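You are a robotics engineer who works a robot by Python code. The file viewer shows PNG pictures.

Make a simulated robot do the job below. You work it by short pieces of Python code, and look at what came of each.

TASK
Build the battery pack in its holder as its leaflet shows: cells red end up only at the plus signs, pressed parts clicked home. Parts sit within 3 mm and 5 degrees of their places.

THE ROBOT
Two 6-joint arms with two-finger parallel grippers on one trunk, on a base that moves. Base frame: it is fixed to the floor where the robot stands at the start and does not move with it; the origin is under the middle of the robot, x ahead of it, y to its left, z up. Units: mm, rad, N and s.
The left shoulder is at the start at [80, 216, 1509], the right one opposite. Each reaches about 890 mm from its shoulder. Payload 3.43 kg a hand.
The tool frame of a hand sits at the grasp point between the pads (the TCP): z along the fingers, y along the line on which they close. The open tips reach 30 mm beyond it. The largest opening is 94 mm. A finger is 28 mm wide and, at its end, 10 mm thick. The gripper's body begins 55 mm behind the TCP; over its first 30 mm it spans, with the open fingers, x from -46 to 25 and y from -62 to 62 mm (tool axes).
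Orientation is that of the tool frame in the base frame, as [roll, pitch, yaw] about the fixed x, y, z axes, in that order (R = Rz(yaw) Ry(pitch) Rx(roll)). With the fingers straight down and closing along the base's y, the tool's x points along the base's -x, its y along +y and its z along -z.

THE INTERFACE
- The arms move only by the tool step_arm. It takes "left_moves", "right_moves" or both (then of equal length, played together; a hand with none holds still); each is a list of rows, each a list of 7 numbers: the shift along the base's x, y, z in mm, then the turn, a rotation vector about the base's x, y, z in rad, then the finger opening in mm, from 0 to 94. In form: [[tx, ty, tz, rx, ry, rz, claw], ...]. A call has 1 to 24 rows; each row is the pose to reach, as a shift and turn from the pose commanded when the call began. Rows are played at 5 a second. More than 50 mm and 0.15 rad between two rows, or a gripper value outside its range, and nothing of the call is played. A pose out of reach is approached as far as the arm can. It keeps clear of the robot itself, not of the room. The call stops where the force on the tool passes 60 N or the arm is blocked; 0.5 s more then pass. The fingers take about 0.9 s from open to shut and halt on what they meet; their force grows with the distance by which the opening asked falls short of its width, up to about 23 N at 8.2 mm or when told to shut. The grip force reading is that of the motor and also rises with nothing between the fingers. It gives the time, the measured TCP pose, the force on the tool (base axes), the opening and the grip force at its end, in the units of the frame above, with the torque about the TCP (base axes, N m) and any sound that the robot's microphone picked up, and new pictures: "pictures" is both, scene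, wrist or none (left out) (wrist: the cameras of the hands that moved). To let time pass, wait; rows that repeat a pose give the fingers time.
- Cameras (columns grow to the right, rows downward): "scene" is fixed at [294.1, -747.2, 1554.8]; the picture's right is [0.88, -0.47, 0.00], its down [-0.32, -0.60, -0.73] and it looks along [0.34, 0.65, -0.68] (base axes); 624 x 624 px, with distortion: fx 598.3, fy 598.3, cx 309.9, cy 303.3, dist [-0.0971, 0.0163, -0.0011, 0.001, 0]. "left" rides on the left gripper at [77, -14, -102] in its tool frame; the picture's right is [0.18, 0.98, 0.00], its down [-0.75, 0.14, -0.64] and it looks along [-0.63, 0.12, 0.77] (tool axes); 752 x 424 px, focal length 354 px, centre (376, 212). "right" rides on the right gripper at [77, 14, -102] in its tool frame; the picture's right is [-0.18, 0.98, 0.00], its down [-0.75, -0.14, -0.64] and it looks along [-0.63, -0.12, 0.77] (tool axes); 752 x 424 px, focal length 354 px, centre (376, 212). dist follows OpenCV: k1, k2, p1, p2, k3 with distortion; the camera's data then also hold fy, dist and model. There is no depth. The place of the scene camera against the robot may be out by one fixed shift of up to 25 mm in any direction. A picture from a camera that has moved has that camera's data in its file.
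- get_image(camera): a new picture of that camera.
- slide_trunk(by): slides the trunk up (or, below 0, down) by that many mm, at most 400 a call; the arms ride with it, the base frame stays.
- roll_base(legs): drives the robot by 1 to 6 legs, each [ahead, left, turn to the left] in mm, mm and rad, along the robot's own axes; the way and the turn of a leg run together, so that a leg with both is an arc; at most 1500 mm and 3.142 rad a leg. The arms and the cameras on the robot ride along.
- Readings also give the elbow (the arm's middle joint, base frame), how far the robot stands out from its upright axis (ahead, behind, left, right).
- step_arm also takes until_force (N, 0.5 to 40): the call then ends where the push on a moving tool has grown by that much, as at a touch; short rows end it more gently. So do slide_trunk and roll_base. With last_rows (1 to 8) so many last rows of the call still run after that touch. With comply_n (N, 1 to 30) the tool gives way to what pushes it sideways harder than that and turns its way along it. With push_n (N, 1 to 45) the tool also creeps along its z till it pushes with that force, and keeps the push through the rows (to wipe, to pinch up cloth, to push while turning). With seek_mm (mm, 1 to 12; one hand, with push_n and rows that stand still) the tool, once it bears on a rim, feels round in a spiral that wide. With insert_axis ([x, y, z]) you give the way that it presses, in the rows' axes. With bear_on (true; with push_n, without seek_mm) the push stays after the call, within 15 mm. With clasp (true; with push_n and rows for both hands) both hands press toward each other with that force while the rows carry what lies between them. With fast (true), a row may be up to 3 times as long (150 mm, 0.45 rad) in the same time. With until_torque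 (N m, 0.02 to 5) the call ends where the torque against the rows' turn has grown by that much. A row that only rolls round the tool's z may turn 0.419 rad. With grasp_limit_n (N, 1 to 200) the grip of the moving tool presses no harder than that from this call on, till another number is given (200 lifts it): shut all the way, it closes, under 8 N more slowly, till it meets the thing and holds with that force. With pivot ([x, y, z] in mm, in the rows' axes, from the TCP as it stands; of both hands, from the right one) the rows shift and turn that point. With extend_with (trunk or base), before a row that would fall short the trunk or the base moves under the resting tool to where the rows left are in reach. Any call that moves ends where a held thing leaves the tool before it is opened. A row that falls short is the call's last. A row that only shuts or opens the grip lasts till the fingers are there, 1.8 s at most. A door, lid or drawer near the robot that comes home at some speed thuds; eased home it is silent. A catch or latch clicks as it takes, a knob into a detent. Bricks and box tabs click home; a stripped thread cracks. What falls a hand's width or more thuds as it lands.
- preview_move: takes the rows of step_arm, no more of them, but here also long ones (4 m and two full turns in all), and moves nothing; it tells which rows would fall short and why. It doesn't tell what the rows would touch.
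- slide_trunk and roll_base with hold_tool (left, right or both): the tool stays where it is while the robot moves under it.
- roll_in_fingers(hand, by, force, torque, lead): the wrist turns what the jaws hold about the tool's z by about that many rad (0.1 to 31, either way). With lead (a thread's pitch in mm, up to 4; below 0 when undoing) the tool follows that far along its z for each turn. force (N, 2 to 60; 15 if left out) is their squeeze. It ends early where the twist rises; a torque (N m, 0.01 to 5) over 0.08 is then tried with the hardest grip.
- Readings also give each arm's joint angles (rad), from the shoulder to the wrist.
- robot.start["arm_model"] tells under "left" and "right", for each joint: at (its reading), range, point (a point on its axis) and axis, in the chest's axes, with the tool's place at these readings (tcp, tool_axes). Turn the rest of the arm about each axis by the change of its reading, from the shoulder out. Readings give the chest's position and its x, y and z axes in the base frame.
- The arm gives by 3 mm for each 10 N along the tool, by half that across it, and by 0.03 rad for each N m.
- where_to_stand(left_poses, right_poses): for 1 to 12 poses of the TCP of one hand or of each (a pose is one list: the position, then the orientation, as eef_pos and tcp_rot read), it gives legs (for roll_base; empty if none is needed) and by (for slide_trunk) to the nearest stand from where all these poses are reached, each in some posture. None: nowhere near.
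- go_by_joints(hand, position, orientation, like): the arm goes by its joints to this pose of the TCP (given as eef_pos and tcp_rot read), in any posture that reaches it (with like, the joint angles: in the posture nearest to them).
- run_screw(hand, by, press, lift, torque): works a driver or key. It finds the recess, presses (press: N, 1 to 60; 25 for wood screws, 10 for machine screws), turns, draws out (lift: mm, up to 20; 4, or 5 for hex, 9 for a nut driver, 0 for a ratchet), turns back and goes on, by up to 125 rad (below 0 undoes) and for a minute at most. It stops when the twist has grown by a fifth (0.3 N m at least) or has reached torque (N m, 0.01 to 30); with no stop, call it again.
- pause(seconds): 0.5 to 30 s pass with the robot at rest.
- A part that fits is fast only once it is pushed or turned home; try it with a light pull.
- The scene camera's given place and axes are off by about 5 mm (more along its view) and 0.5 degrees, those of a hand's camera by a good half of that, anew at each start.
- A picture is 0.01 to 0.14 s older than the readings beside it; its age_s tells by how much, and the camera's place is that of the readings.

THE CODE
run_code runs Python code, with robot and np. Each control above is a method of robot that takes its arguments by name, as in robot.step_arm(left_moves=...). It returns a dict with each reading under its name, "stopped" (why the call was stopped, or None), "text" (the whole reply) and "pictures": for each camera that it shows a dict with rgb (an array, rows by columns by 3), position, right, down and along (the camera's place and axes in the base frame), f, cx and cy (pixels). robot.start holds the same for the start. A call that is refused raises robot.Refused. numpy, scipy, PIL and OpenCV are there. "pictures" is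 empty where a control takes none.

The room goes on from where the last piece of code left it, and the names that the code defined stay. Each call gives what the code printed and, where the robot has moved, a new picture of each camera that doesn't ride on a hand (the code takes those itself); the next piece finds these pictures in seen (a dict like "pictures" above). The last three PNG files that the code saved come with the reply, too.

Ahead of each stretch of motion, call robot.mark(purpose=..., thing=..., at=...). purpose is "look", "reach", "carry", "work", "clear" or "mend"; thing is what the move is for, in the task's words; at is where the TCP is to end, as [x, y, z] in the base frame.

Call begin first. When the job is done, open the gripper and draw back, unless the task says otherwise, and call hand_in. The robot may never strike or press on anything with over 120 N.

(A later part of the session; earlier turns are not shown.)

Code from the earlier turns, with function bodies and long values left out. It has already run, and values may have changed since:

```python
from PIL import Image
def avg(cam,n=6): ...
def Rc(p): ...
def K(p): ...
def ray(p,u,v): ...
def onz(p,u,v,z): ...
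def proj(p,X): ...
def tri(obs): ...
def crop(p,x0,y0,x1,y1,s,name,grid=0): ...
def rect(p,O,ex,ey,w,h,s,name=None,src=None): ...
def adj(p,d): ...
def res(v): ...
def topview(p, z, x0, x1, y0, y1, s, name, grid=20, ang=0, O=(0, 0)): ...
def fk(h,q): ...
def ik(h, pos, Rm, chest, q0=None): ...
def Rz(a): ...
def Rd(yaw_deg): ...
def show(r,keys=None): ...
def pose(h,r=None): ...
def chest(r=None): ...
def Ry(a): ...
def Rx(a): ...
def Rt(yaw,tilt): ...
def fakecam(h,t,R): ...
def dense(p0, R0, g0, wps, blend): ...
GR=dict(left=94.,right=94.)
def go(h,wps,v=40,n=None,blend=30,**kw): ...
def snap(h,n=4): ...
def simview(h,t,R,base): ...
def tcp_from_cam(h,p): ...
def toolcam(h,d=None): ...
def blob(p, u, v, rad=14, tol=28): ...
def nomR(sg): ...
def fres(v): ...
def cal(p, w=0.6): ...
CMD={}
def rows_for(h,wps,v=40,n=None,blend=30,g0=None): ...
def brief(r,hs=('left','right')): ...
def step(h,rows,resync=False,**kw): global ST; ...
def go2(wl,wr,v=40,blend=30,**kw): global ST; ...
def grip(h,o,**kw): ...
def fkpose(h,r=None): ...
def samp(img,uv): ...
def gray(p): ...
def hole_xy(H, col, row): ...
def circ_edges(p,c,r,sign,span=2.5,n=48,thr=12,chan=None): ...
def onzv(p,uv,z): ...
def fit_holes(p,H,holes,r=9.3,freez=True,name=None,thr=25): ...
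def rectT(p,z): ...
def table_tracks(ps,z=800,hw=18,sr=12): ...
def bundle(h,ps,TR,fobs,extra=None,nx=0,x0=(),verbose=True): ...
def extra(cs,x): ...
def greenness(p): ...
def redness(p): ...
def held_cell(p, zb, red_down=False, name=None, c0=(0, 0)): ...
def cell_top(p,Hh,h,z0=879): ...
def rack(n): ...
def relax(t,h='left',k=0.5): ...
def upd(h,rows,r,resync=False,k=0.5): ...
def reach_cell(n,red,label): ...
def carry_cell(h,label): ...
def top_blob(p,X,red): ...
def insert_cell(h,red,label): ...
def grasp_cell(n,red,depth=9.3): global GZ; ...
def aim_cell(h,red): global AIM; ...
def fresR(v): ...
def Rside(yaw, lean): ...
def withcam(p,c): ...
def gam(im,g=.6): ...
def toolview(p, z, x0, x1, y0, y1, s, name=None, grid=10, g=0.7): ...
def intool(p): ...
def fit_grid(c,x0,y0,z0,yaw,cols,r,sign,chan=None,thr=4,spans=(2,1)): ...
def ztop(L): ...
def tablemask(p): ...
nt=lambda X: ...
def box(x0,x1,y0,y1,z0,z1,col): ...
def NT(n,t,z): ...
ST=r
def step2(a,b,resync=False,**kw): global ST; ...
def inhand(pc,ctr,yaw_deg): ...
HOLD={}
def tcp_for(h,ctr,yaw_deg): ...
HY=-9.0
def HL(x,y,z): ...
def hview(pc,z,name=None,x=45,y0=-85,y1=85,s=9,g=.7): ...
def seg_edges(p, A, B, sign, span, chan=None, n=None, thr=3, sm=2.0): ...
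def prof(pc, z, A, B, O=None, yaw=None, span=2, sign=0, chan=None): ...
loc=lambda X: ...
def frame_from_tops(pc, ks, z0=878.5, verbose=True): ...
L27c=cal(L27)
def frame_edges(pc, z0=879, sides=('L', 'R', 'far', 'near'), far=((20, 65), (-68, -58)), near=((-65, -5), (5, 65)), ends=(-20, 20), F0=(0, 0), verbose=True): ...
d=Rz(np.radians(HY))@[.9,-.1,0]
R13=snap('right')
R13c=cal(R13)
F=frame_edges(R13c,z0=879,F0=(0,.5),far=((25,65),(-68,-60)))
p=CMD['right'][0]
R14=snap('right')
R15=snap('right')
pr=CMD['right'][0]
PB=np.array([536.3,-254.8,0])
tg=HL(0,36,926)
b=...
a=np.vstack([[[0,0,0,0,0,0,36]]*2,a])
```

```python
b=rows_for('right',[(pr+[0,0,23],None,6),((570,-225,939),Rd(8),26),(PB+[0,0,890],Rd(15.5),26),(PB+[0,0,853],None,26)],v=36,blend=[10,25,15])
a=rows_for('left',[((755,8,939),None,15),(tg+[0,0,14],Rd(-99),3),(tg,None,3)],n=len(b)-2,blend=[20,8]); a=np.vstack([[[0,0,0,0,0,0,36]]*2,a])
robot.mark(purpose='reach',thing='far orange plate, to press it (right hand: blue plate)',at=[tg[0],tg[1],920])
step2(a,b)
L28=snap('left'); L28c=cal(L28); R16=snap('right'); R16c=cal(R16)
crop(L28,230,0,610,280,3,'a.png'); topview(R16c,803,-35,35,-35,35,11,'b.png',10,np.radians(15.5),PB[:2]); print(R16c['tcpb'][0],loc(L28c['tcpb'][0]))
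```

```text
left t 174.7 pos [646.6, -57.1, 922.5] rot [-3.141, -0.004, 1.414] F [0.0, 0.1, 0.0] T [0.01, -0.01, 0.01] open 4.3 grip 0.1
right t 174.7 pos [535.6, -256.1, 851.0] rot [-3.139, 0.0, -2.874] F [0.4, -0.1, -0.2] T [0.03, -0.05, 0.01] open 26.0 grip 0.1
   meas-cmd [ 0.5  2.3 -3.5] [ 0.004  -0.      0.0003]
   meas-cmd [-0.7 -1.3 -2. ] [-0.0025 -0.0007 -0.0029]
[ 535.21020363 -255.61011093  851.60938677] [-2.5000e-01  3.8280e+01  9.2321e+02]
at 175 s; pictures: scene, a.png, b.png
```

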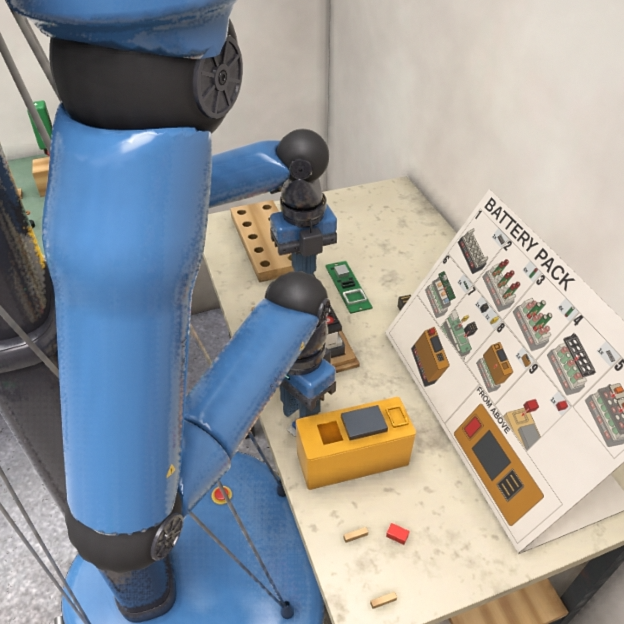

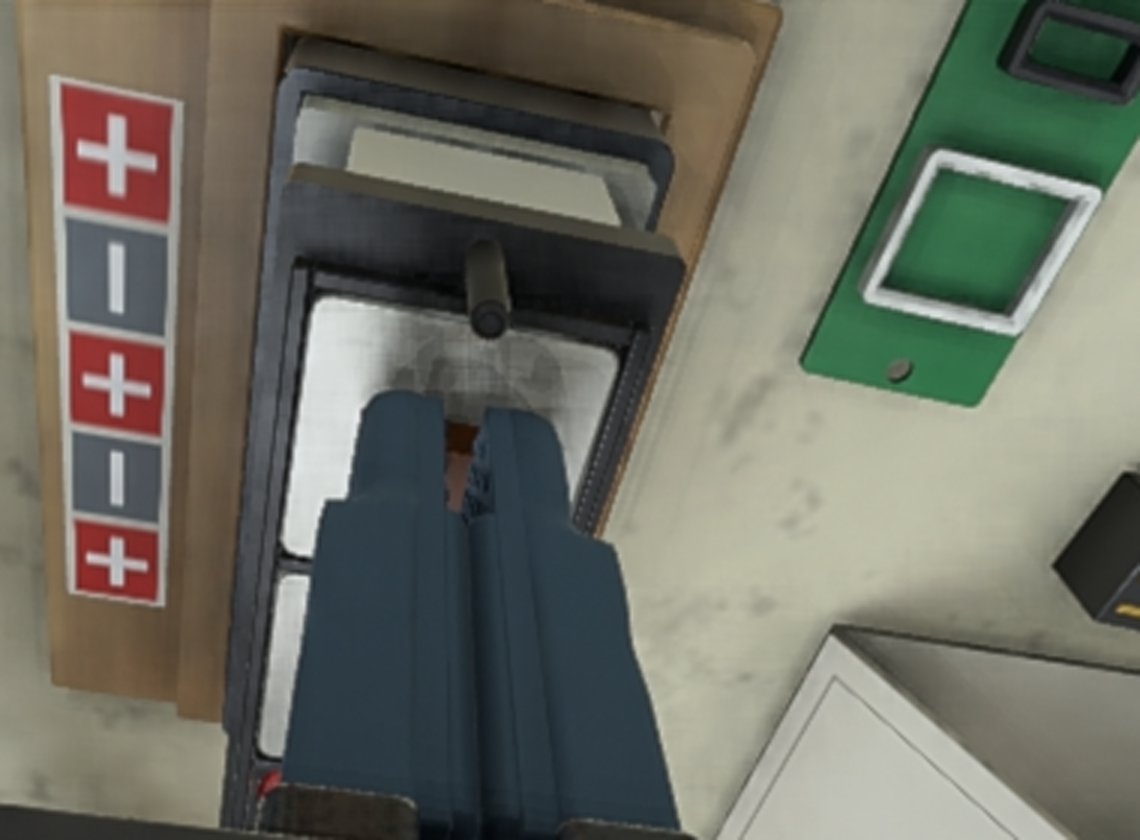

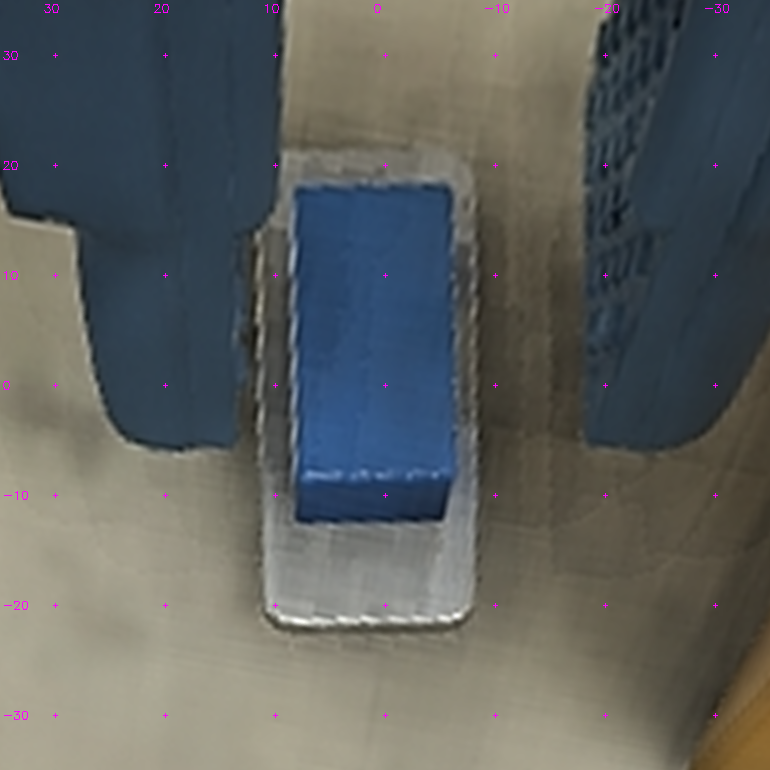

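```python
robot.mark(purpose='work',thing='far orange plate',at=[tg[0],tg[1],920])
d=Rz(np.radians(HY))@[0,-1.5,0]
r=step('left',[[d[0],d[1],z,0,0,0,3] for z in (-1.5,-3.5,-5.5,-7.5,-9.5)],until_force=12)
L29=snap('left'); crop(L29,230,0,610,280,3,'a.png');
```

```text
left t 176.4 pos [647.4, -60.3, 921.2] rot [-3.141, -0.002, 1.414] F [0.5, -0.2, 0.8] T [0.0, -0.02, 0.03] open 4.3 grip 0.1
  stopped: stopped in row 5 (left hand): the force on the tool changed by as much as was asked; the commanded pose now lies on the row's line, as far along as the tool got {'heard': 'snap', 'stopped in row 5 (left hand)': "the force on the tool changed by as much as was asked; the commanded pose now lies on the row's line, as far along as the tool got"}
   meas-cmd [ 1.3 -0.5  6.5] [0.     0.0003 0.0001]
at 176 s; pictures: scene, a.png
```

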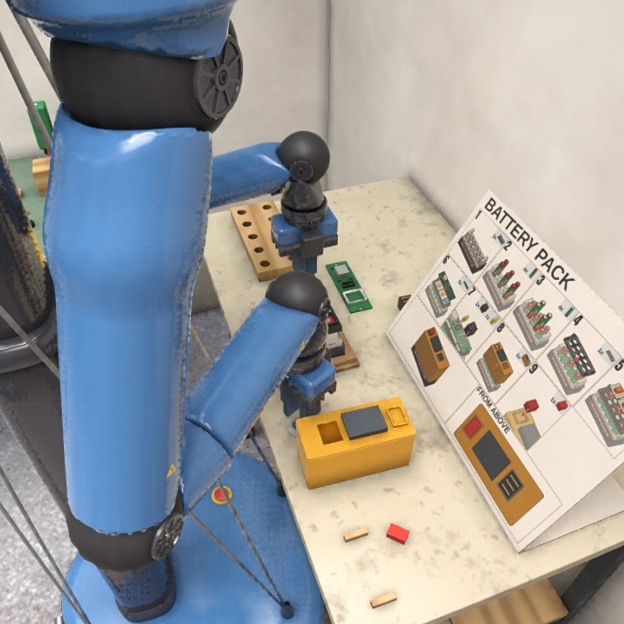

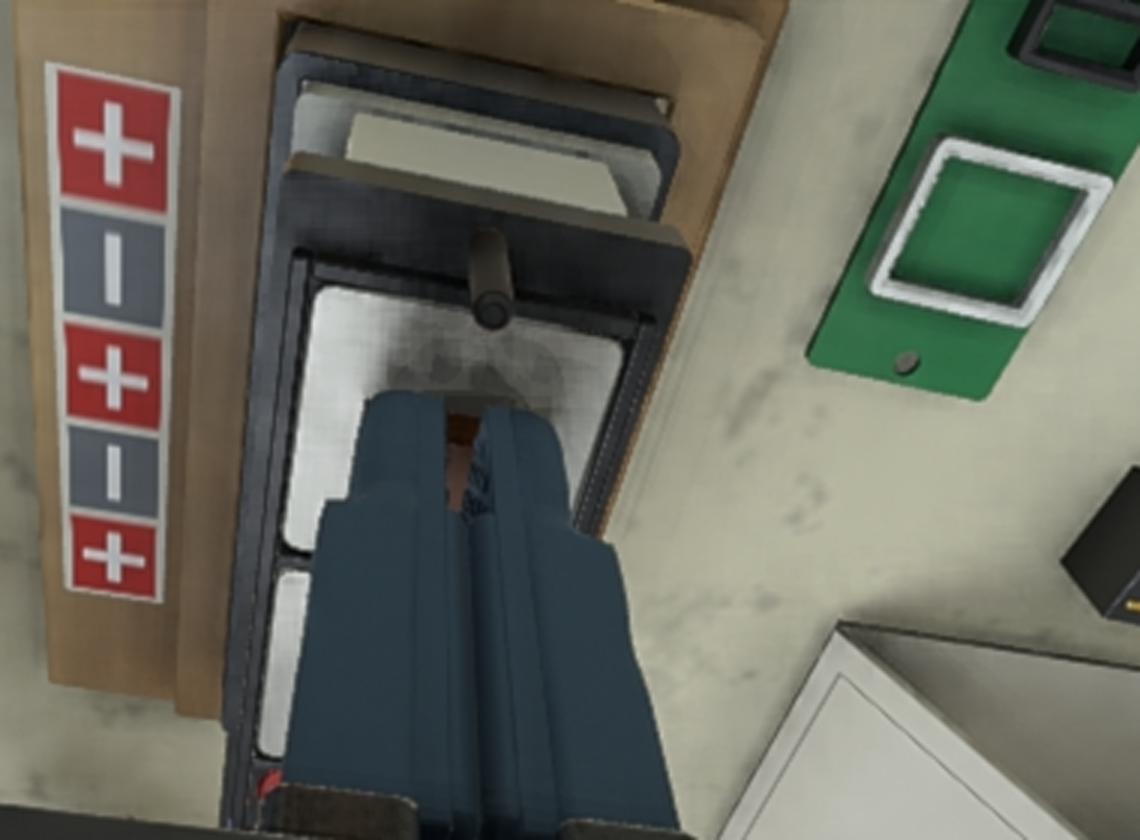

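```python
topview(L27c,802,-35,35,-85,85,9,'c.png',10,np.radians(-10.4),(763,-15.5))
pl=CMD['left'][0]; dr=np.array([.6,2.2,-16.5]); w=np.radians(.75)
b=[[dr[0],dr[1],dr[2]*k,0,0,w,o] for k,o in [(.4,24),(.8,24),(1,24),(1,24),(1,5),(1,5),(1,5),(1,5)]]
a=rows_for('left',[(pl+[0,0,20],None,8),((755,10,935),Rd(-100.4),34),((769.5,19.1,860),None,34)],n=8,blend=[8,25])
robot.mark(purpose='reach',thing='blue plate (left hand: board)',at=(CMD['right'][0]+dr).tolist())
step2(a,b)
R17=snap('right'); R17c=cal(R17); L30=snap('left'); L30c=cal(L30); print(R17c['tcpb'][0],L30c['tcpb'][0])
topview(R17c,803,-35,35,-35,35,11,'b.png',10,np.radians(16.1),(535.9,-253.3));
topview(L30c,802,-35,35,-85,85,9,'a.png',10,np.radians(-10.4),(763,-15.5));
```

```text
left t 178.4 pos [771.6, 18.3, 857.2] rot [-3.138, 0.006, 1.392] F [-0.3, 0.5, 0.1] T [0.01, 0.04, -0.02] open 33.4 grip 0.0
right t 178.4 pos [536.7, -254.5, 837.8] rot [-3.138, 0.002, -2.86] F [0.0, 0.5, 0.1] T [0.02, -0.01, 0.0] open 13.0 grip 20.6
   meas-cmd [ 2.1 -0.8 -2.8] [-0.0053  0.0046  0.0027]
   meas-cmd [ 0.1 -1.2  2.3] [-0.0016 -0.0026 -0.0006]
[ 536.6107957  -254.59150938  837.61851521] [770.91759467  18.42354042 857.79471844]
at 178 s; pictures: scene, c.png, b.png, a.png
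```

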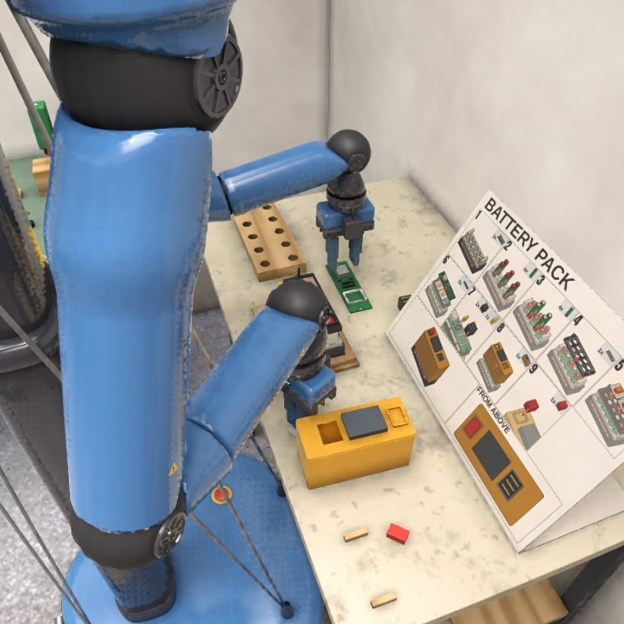

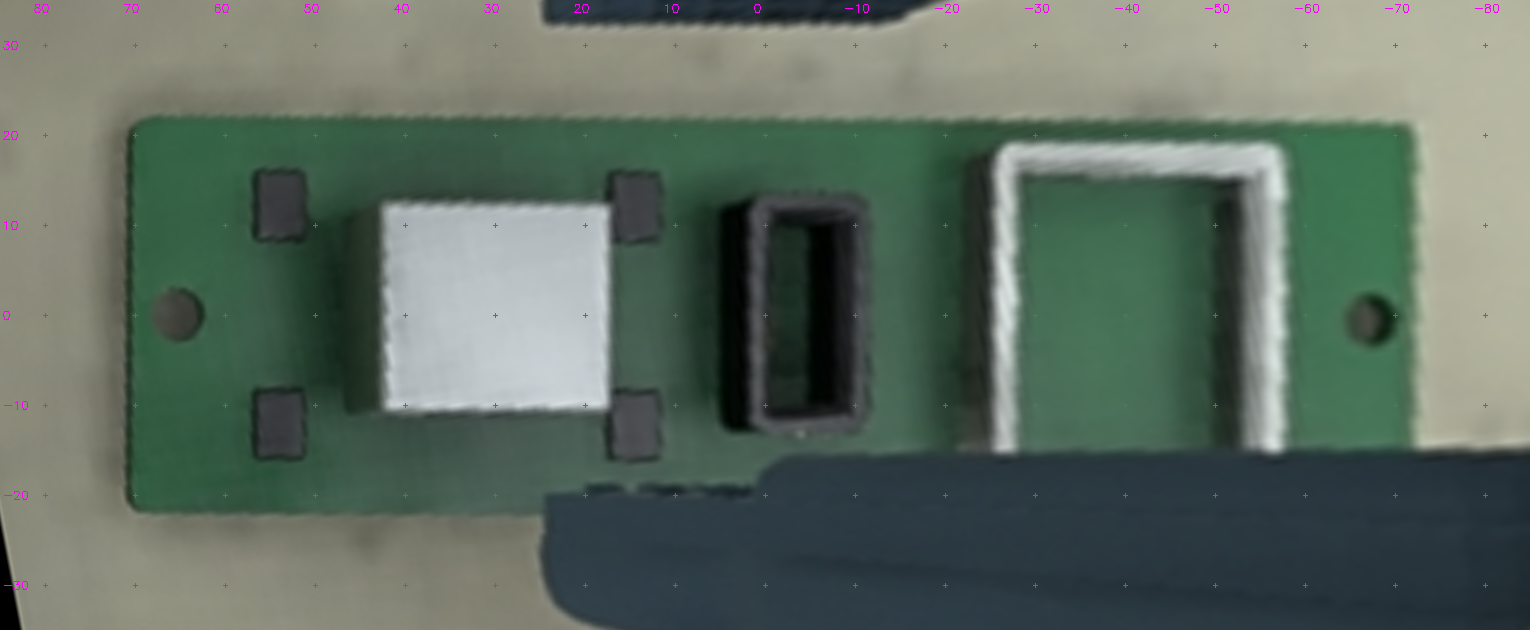

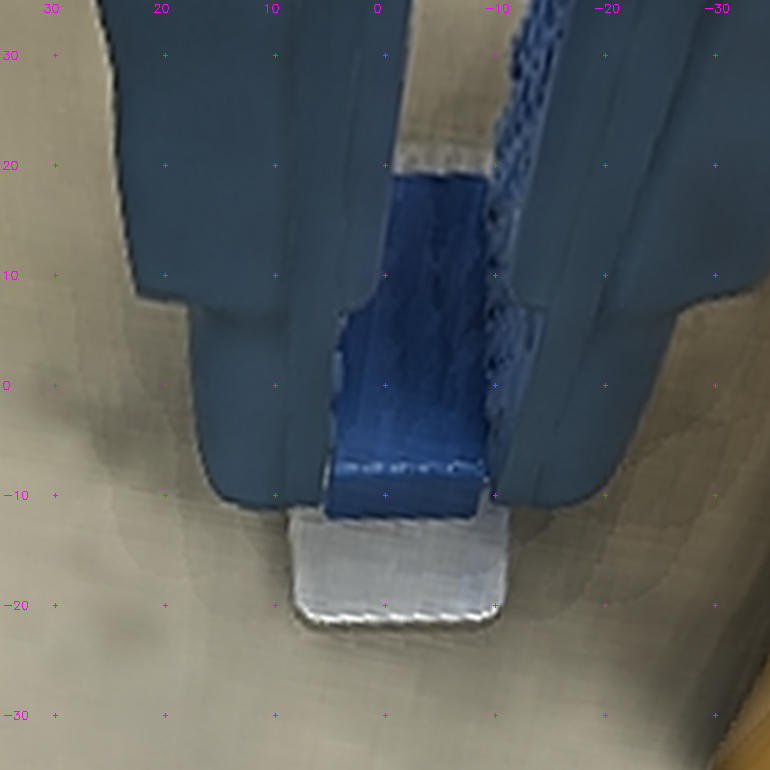

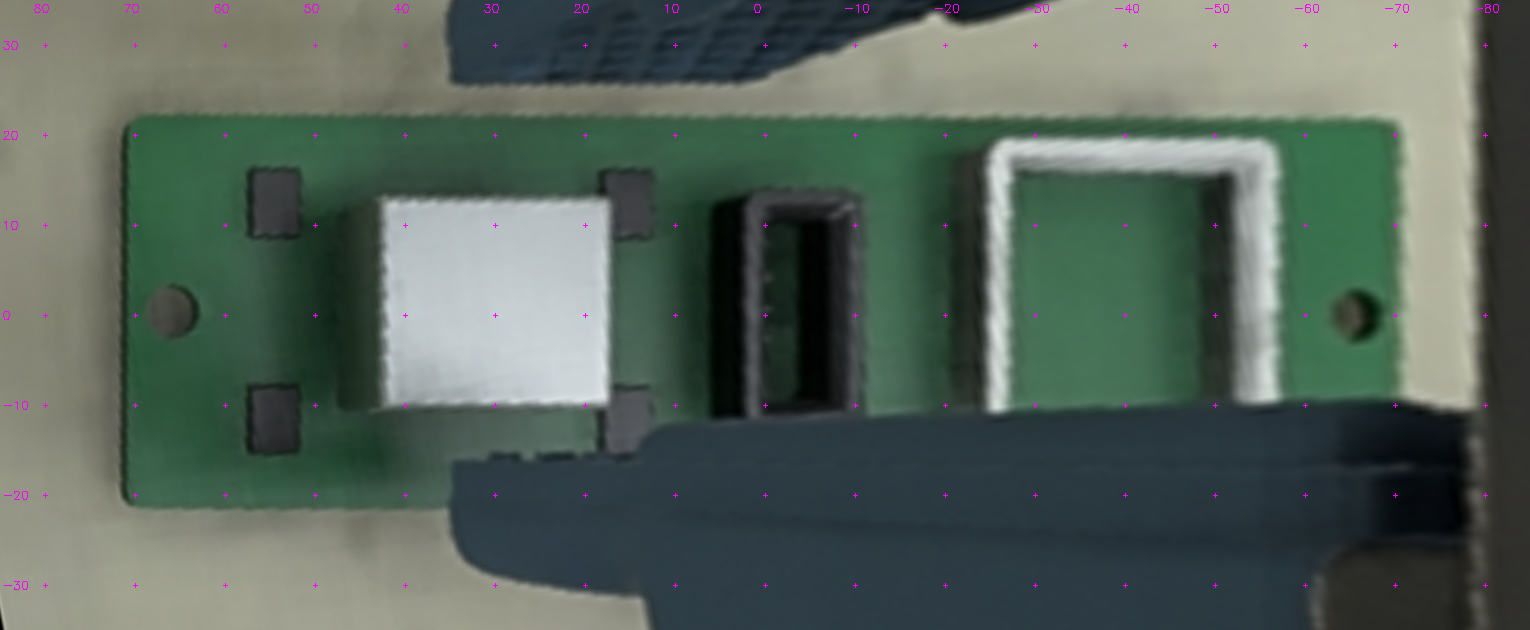

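```python
import inspect
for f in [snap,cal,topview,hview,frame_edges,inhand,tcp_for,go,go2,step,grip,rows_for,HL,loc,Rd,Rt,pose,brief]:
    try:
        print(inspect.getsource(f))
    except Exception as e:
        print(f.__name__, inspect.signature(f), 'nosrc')
print(CMD,GR,ST,HOLD)
```

```text
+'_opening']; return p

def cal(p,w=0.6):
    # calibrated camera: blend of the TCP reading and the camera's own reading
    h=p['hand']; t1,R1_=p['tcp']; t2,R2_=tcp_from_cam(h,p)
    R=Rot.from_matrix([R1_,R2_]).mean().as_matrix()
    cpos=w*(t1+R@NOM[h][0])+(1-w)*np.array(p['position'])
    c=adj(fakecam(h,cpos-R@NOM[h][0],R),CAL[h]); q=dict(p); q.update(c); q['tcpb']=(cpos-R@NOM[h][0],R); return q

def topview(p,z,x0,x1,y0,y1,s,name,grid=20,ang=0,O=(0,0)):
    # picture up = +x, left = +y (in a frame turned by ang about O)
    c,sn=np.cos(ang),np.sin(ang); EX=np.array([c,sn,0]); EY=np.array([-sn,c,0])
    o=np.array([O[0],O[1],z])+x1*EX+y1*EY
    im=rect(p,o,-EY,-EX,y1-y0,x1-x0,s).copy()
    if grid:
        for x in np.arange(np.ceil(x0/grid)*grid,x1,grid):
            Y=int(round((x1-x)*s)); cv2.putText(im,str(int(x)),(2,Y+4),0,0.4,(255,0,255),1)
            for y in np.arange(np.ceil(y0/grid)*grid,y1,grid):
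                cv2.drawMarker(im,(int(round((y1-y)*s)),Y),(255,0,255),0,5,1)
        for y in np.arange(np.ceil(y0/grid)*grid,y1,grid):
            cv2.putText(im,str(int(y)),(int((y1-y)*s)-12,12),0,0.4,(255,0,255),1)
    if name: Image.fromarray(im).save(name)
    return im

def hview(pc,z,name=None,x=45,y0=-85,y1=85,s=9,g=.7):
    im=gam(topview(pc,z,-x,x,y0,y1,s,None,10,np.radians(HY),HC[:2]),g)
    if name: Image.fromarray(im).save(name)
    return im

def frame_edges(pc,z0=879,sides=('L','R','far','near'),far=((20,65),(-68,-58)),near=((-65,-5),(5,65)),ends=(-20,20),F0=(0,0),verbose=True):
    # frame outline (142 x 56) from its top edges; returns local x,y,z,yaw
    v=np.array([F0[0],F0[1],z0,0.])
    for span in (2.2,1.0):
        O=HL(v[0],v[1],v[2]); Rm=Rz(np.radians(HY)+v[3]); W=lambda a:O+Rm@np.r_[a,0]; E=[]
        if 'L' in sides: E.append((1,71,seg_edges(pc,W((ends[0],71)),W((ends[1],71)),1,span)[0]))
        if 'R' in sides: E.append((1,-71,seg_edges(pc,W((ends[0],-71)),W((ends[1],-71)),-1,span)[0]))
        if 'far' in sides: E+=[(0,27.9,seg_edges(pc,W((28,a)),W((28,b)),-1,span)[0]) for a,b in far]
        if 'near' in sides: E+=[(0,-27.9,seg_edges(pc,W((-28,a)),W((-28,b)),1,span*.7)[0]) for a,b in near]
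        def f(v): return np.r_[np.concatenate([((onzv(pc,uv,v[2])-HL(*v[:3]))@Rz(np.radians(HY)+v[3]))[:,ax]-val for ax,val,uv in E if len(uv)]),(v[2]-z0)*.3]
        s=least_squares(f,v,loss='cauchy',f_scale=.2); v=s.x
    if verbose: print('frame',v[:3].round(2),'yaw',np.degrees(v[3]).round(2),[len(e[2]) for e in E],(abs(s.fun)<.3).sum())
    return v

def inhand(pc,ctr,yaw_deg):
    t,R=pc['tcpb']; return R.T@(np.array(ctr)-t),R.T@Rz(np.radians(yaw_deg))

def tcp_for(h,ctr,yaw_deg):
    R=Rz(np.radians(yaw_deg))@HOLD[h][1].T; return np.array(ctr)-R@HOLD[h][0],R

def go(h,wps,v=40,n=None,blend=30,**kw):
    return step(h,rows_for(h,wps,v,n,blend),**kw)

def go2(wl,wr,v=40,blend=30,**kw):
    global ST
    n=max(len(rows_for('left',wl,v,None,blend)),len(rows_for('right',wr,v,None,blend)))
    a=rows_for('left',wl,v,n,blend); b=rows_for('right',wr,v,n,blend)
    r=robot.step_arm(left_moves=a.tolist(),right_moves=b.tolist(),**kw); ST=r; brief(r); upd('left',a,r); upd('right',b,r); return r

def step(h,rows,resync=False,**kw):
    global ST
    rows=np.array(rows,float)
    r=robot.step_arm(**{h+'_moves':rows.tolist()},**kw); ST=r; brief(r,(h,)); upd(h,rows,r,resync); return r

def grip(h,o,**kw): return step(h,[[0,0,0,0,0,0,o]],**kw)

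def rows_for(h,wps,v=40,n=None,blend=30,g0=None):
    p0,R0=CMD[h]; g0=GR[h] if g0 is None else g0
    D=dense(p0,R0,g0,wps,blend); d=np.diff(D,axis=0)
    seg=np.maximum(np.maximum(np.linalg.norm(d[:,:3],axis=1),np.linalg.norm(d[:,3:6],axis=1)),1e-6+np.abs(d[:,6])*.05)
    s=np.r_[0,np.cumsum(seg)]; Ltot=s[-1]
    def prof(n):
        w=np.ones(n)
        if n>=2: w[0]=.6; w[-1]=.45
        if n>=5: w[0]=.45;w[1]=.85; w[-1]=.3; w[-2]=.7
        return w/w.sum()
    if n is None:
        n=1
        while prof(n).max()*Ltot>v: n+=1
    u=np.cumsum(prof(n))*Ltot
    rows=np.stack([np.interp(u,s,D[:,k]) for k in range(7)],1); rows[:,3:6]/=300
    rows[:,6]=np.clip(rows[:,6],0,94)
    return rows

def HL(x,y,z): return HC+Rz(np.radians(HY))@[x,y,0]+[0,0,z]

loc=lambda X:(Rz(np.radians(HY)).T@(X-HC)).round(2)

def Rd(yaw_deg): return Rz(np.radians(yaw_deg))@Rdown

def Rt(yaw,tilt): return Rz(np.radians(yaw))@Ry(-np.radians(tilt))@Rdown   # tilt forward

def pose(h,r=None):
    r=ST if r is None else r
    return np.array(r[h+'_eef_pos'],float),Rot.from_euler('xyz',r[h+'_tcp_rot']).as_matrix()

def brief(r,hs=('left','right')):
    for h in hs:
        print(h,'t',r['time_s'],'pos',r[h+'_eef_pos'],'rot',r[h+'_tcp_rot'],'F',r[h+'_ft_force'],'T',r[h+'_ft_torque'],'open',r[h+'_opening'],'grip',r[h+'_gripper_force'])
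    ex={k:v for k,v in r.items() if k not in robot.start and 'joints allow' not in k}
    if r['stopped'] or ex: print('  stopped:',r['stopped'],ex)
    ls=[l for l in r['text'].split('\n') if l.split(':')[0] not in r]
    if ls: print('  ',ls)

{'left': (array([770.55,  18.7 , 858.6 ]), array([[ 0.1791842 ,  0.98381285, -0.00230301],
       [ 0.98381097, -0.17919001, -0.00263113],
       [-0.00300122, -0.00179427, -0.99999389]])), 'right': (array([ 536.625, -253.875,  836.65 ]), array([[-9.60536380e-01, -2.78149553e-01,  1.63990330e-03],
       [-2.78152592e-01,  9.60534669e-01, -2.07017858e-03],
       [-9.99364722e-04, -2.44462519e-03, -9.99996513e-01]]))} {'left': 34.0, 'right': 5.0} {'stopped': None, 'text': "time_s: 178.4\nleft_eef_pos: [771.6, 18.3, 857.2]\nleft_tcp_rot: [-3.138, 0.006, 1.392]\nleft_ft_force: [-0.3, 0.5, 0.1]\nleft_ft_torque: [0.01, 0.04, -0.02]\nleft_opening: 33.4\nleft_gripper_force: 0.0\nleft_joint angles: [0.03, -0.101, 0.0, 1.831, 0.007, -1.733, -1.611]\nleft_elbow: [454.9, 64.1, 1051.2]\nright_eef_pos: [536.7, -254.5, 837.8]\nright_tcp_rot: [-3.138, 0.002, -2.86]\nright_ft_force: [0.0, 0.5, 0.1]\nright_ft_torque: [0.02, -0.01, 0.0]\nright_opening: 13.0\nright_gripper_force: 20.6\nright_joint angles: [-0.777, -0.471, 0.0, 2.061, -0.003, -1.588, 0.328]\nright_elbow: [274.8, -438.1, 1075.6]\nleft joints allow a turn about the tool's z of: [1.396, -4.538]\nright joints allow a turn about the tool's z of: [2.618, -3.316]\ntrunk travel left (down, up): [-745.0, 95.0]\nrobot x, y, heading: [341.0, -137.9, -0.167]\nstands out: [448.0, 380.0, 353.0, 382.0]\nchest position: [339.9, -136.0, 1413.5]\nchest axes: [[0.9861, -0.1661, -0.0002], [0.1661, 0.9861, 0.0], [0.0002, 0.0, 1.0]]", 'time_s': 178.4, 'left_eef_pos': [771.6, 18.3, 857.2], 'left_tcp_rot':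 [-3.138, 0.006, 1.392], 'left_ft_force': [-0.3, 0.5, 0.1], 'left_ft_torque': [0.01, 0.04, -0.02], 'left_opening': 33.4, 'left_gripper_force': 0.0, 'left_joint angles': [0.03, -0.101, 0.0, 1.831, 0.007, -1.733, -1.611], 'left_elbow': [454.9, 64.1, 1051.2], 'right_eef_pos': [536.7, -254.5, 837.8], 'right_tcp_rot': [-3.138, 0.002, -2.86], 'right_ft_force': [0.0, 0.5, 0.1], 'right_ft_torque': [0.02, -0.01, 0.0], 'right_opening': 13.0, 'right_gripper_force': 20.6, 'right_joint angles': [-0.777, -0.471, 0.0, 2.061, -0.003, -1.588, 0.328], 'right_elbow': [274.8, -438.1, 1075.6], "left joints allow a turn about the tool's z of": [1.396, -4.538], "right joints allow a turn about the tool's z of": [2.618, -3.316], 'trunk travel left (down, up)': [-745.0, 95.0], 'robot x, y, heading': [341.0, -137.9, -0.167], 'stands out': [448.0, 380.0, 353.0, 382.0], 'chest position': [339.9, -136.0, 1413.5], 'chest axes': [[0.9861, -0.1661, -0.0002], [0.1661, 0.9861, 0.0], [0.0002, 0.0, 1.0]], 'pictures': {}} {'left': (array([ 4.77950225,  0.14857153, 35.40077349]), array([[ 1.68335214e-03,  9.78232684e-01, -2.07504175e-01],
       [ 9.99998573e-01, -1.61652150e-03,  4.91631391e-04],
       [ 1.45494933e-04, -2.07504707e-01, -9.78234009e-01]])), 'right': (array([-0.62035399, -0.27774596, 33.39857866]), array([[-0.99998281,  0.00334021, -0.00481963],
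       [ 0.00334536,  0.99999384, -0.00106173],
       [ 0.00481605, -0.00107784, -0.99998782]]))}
at 178 s; pictures: none, as the robot has not moved
```

```python
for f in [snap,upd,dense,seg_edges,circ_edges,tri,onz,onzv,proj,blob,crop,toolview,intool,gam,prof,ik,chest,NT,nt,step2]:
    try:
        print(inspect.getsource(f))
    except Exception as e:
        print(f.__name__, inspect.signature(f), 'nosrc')
sc=robot.get_image(camera='scene')['pictures']['scene']; Image.fromarray(sc['rgb']).resize((1248,1248),Image.LANCZOS).save('scene.png')
R18=snap('right','R18.png'); L31=snap('left','L31.png')
```

```text
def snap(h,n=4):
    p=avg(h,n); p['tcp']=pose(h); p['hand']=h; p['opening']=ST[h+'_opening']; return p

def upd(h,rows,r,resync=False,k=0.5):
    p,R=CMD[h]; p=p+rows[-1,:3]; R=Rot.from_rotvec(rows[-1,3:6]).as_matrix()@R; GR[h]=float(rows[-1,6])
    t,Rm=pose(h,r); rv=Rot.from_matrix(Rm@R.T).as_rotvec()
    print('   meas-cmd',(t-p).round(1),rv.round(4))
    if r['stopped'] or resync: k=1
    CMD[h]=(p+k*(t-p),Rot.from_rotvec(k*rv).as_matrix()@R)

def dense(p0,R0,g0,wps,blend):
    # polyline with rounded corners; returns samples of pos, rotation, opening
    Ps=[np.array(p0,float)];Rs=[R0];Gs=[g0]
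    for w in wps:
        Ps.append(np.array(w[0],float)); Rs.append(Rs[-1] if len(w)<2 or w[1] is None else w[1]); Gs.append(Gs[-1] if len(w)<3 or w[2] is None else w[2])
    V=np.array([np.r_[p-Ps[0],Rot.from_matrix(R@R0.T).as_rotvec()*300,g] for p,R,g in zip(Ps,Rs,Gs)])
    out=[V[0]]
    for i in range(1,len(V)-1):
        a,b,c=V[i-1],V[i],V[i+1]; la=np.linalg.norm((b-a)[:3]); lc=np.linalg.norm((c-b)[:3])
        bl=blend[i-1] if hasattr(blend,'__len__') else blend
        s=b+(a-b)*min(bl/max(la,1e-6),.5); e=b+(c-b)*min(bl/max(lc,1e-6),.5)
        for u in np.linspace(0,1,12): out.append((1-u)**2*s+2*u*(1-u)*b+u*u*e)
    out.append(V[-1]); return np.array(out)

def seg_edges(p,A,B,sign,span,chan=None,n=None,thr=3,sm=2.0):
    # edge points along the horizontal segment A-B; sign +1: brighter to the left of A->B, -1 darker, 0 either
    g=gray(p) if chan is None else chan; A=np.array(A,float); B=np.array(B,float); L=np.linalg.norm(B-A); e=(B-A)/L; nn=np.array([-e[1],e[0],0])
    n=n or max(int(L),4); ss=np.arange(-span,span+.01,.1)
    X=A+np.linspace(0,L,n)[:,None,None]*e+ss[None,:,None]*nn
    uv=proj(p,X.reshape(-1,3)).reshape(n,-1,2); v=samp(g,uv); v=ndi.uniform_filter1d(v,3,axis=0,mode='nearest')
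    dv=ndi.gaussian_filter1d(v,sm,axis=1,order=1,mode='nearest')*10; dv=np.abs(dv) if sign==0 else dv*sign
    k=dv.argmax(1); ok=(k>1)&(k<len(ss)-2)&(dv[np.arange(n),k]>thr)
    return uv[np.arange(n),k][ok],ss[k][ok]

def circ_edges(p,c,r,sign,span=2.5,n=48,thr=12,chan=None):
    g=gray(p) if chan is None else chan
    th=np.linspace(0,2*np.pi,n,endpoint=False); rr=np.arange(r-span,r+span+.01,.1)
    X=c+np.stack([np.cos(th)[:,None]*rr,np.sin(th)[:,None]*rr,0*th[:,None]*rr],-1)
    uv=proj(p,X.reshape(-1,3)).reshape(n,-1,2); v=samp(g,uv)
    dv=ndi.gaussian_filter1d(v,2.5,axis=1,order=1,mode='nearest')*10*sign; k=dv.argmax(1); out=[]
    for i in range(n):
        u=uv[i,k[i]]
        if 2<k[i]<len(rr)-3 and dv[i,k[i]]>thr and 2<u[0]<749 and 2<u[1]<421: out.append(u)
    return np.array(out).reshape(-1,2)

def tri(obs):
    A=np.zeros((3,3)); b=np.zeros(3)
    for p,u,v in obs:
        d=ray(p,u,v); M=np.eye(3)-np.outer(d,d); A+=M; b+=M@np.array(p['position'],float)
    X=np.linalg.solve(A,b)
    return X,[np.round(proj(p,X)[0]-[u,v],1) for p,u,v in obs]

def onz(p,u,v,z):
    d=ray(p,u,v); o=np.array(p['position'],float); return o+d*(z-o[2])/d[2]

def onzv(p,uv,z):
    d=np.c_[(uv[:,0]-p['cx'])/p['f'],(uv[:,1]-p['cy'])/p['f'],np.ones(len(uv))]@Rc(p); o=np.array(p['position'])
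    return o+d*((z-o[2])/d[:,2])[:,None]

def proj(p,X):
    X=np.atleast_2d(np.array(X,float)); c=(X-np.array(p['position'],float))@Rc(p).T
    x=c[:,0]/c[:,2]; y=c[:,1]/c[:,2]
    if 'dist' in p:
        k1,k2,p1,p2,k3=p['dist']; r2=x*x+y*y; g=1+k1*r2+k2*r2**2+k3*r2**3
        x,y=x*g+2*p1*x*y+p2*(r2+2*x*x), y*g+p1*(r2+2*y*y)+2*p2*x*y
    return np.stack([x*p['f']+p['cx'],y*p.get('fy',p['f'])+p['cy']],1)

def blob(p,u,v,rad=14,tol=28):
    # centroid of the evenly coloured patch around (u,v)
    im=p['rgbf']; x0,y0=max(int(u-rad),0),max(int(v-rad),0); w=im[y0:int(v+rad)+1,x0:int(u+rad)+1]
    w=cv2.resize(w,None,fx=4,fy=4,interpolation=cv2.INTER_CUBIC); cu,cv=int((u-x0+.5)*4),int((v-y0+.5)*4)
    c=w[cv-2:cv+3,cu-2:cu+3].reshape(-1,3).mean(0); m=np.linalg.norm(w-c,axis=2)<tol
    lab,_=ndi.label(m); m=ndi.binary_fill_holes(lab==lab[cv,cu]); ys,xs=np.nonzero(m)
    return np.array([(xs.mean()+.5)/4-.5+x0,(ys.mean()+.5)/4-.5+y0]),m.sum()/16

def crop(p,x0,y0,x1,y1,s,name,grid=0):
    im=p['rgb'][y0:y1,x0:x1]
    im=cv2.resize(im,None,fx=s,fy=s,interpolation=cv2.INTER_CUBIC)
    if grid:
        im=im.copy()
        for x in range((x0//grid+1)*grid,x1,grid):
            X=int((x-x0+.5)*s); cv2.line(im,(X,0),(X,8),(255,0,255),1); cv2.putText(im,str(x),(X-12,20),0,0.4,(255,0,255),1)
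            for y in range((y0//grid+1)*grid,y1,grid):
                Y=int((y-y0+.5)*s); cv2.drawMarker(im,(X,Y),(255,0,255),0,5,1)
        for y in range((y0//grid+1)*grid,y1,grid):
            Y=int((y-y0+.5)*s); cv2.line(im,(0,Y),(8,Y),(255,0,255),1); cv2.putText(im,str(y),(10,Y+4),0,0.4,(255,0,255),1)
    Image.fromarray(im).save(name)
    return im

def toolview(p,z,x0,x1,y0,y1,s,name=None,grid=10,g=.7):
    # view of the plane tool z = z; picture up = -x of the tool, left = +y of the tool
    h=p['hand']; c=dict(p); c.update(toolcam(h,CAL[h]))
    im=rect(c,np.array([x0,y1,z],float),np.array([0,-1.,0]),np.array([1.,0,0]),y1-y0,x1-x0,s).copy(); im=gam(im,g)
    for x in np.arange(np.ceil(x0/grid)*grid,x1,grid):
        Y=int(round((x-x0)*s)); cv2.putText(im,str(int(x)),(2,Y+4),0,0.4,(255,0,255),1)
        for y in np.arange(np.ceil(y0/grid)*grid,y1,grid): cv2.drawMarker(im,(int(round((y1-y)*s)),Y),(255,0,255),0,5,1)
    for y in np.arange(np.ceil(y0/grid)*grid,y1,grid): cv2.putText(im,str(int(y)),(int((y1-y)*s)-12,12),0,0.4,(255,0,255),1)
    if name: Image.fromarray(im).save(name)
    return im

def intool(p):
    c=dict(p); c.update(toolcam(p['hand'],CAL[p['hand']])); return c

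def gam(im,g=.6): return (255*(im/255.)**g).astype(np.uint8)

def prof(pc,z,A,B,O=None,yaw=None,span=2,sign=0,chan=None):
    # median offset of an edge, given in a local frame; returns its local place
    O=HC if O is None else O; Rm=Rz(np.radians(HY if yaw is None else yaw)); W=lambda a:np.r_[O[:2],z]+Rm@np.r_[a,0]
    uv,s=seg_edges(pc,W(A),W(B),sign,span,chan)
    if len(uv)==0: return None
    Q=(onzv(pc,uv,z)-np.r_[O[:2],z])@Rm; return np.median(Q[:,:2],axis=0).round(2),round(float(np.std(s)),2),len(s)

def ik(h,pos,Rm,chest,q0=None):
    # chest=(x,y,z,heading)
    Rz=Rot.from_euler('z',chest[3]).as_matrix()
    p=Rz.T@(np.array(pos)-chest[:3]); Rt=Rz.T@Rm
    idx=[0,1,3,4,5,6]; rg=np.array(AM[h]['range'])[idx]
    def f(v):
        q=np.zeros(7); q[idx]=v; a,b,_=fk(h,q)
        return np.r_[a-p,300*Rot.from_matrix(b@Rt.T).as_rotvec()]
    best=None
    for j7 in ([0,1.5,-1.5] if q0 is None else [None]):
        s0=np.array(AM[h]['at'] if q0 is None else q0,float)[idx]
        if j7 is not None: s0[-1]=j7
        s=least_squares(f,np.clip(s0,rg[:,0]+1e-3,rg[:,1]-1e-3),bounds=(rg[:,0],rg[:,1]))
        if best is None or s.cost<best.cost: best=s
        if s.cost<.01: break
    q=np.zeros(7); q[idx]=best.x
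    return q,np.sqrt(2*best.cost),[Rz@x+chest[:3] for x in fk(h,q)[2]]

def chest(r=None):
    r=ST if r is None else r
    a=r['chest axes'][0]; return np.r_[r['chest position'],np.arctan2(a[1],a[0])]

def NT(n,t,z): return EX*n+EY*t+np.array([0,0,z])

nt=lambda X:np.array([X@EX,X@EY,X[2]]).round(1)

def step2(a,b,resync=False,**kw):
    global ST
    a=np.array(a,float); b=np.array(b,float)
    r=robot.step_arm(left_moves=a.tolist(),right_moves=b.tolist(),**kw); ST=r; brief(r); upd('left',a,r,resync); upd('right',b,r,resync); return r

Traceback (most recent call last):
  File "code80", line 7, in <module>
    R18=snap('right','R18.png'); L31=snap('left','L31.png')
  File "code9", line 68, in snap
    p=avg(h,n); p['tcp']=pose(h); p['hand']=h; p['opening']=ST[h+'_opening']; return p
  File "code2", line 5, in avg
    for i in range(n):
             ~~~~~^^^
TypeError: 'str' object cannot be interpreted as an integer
at 178 s; pictures: scene.png
```

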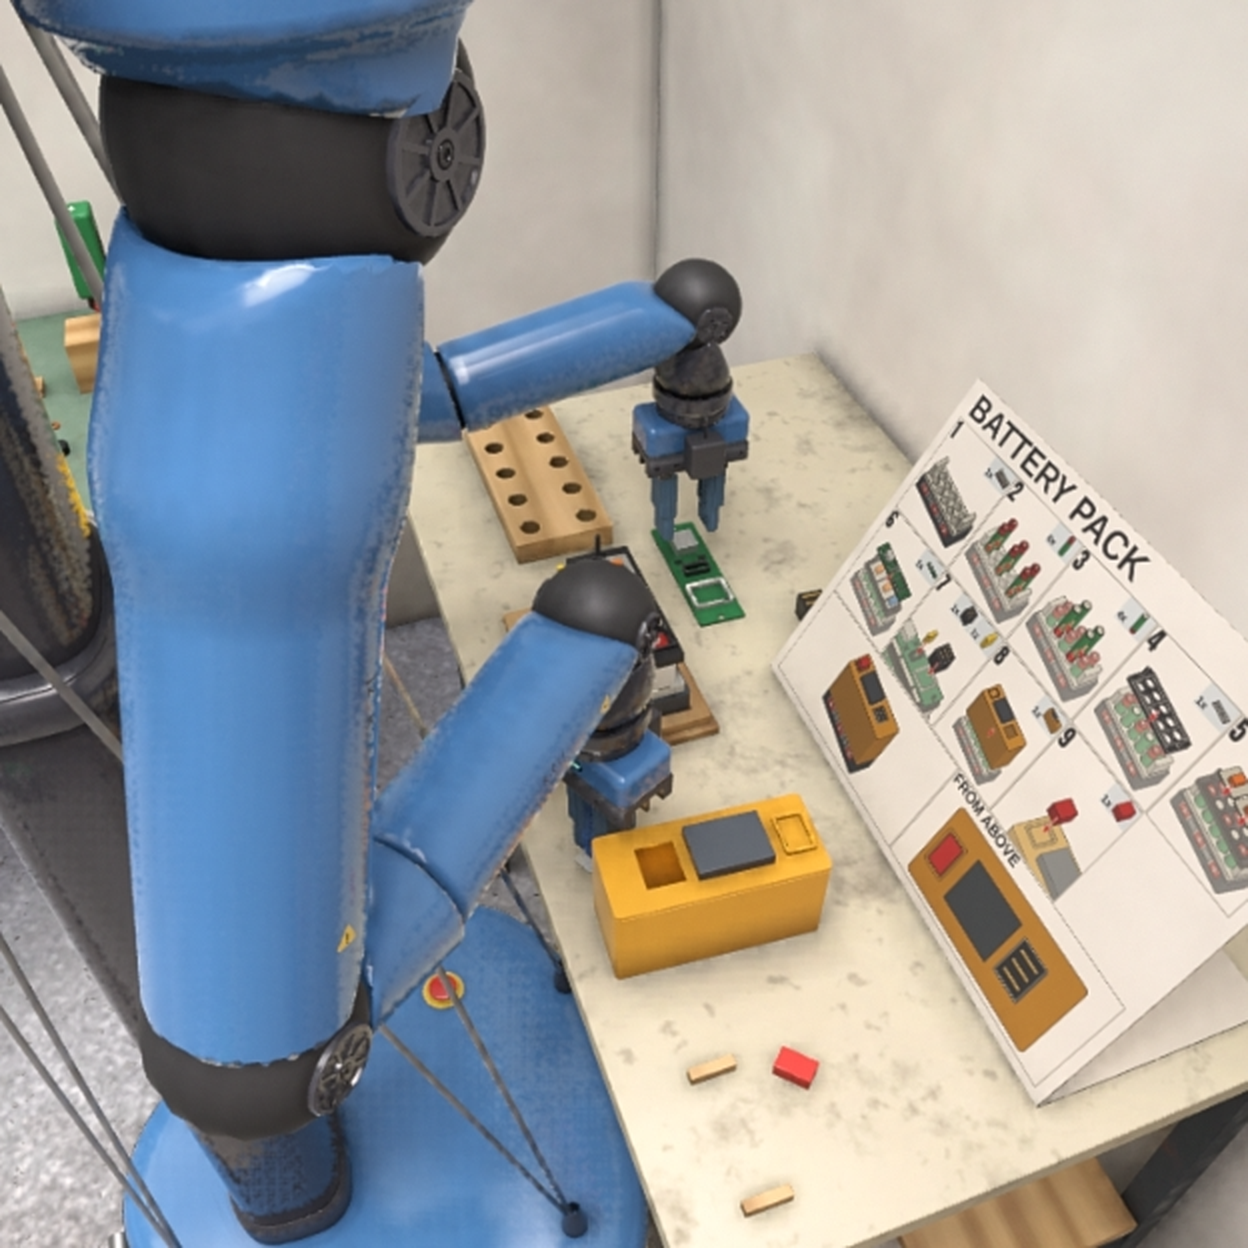

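```python
R18=snap('right'); L31=snap('left'); R18c=cal(R18); L31c=cal(L31)
Image.fromarray(R18['rgb']).resize((1504,848),Image.LANCZOS).save('R18.png')
Image.fromarray(L31['rgb']).resize((1504,848),Image.LANCZOS).save('L31.png')
im=gam(topview(R18c,803,-30,30,-35,35,14,None,10,np.radians(16.1),(535.9,-253.3)),.7); Image.fromarray(im).save('a.png')
print(R18c['tcpb'][0],R17c['tcpb'][0])
```

```text
[ 536.6107957  -254.59150938  837.61851521] [ 536.6107957  -254.59150938  837.61851521]
at 178 s; pictures: R18.png, L31.png, a.png
```

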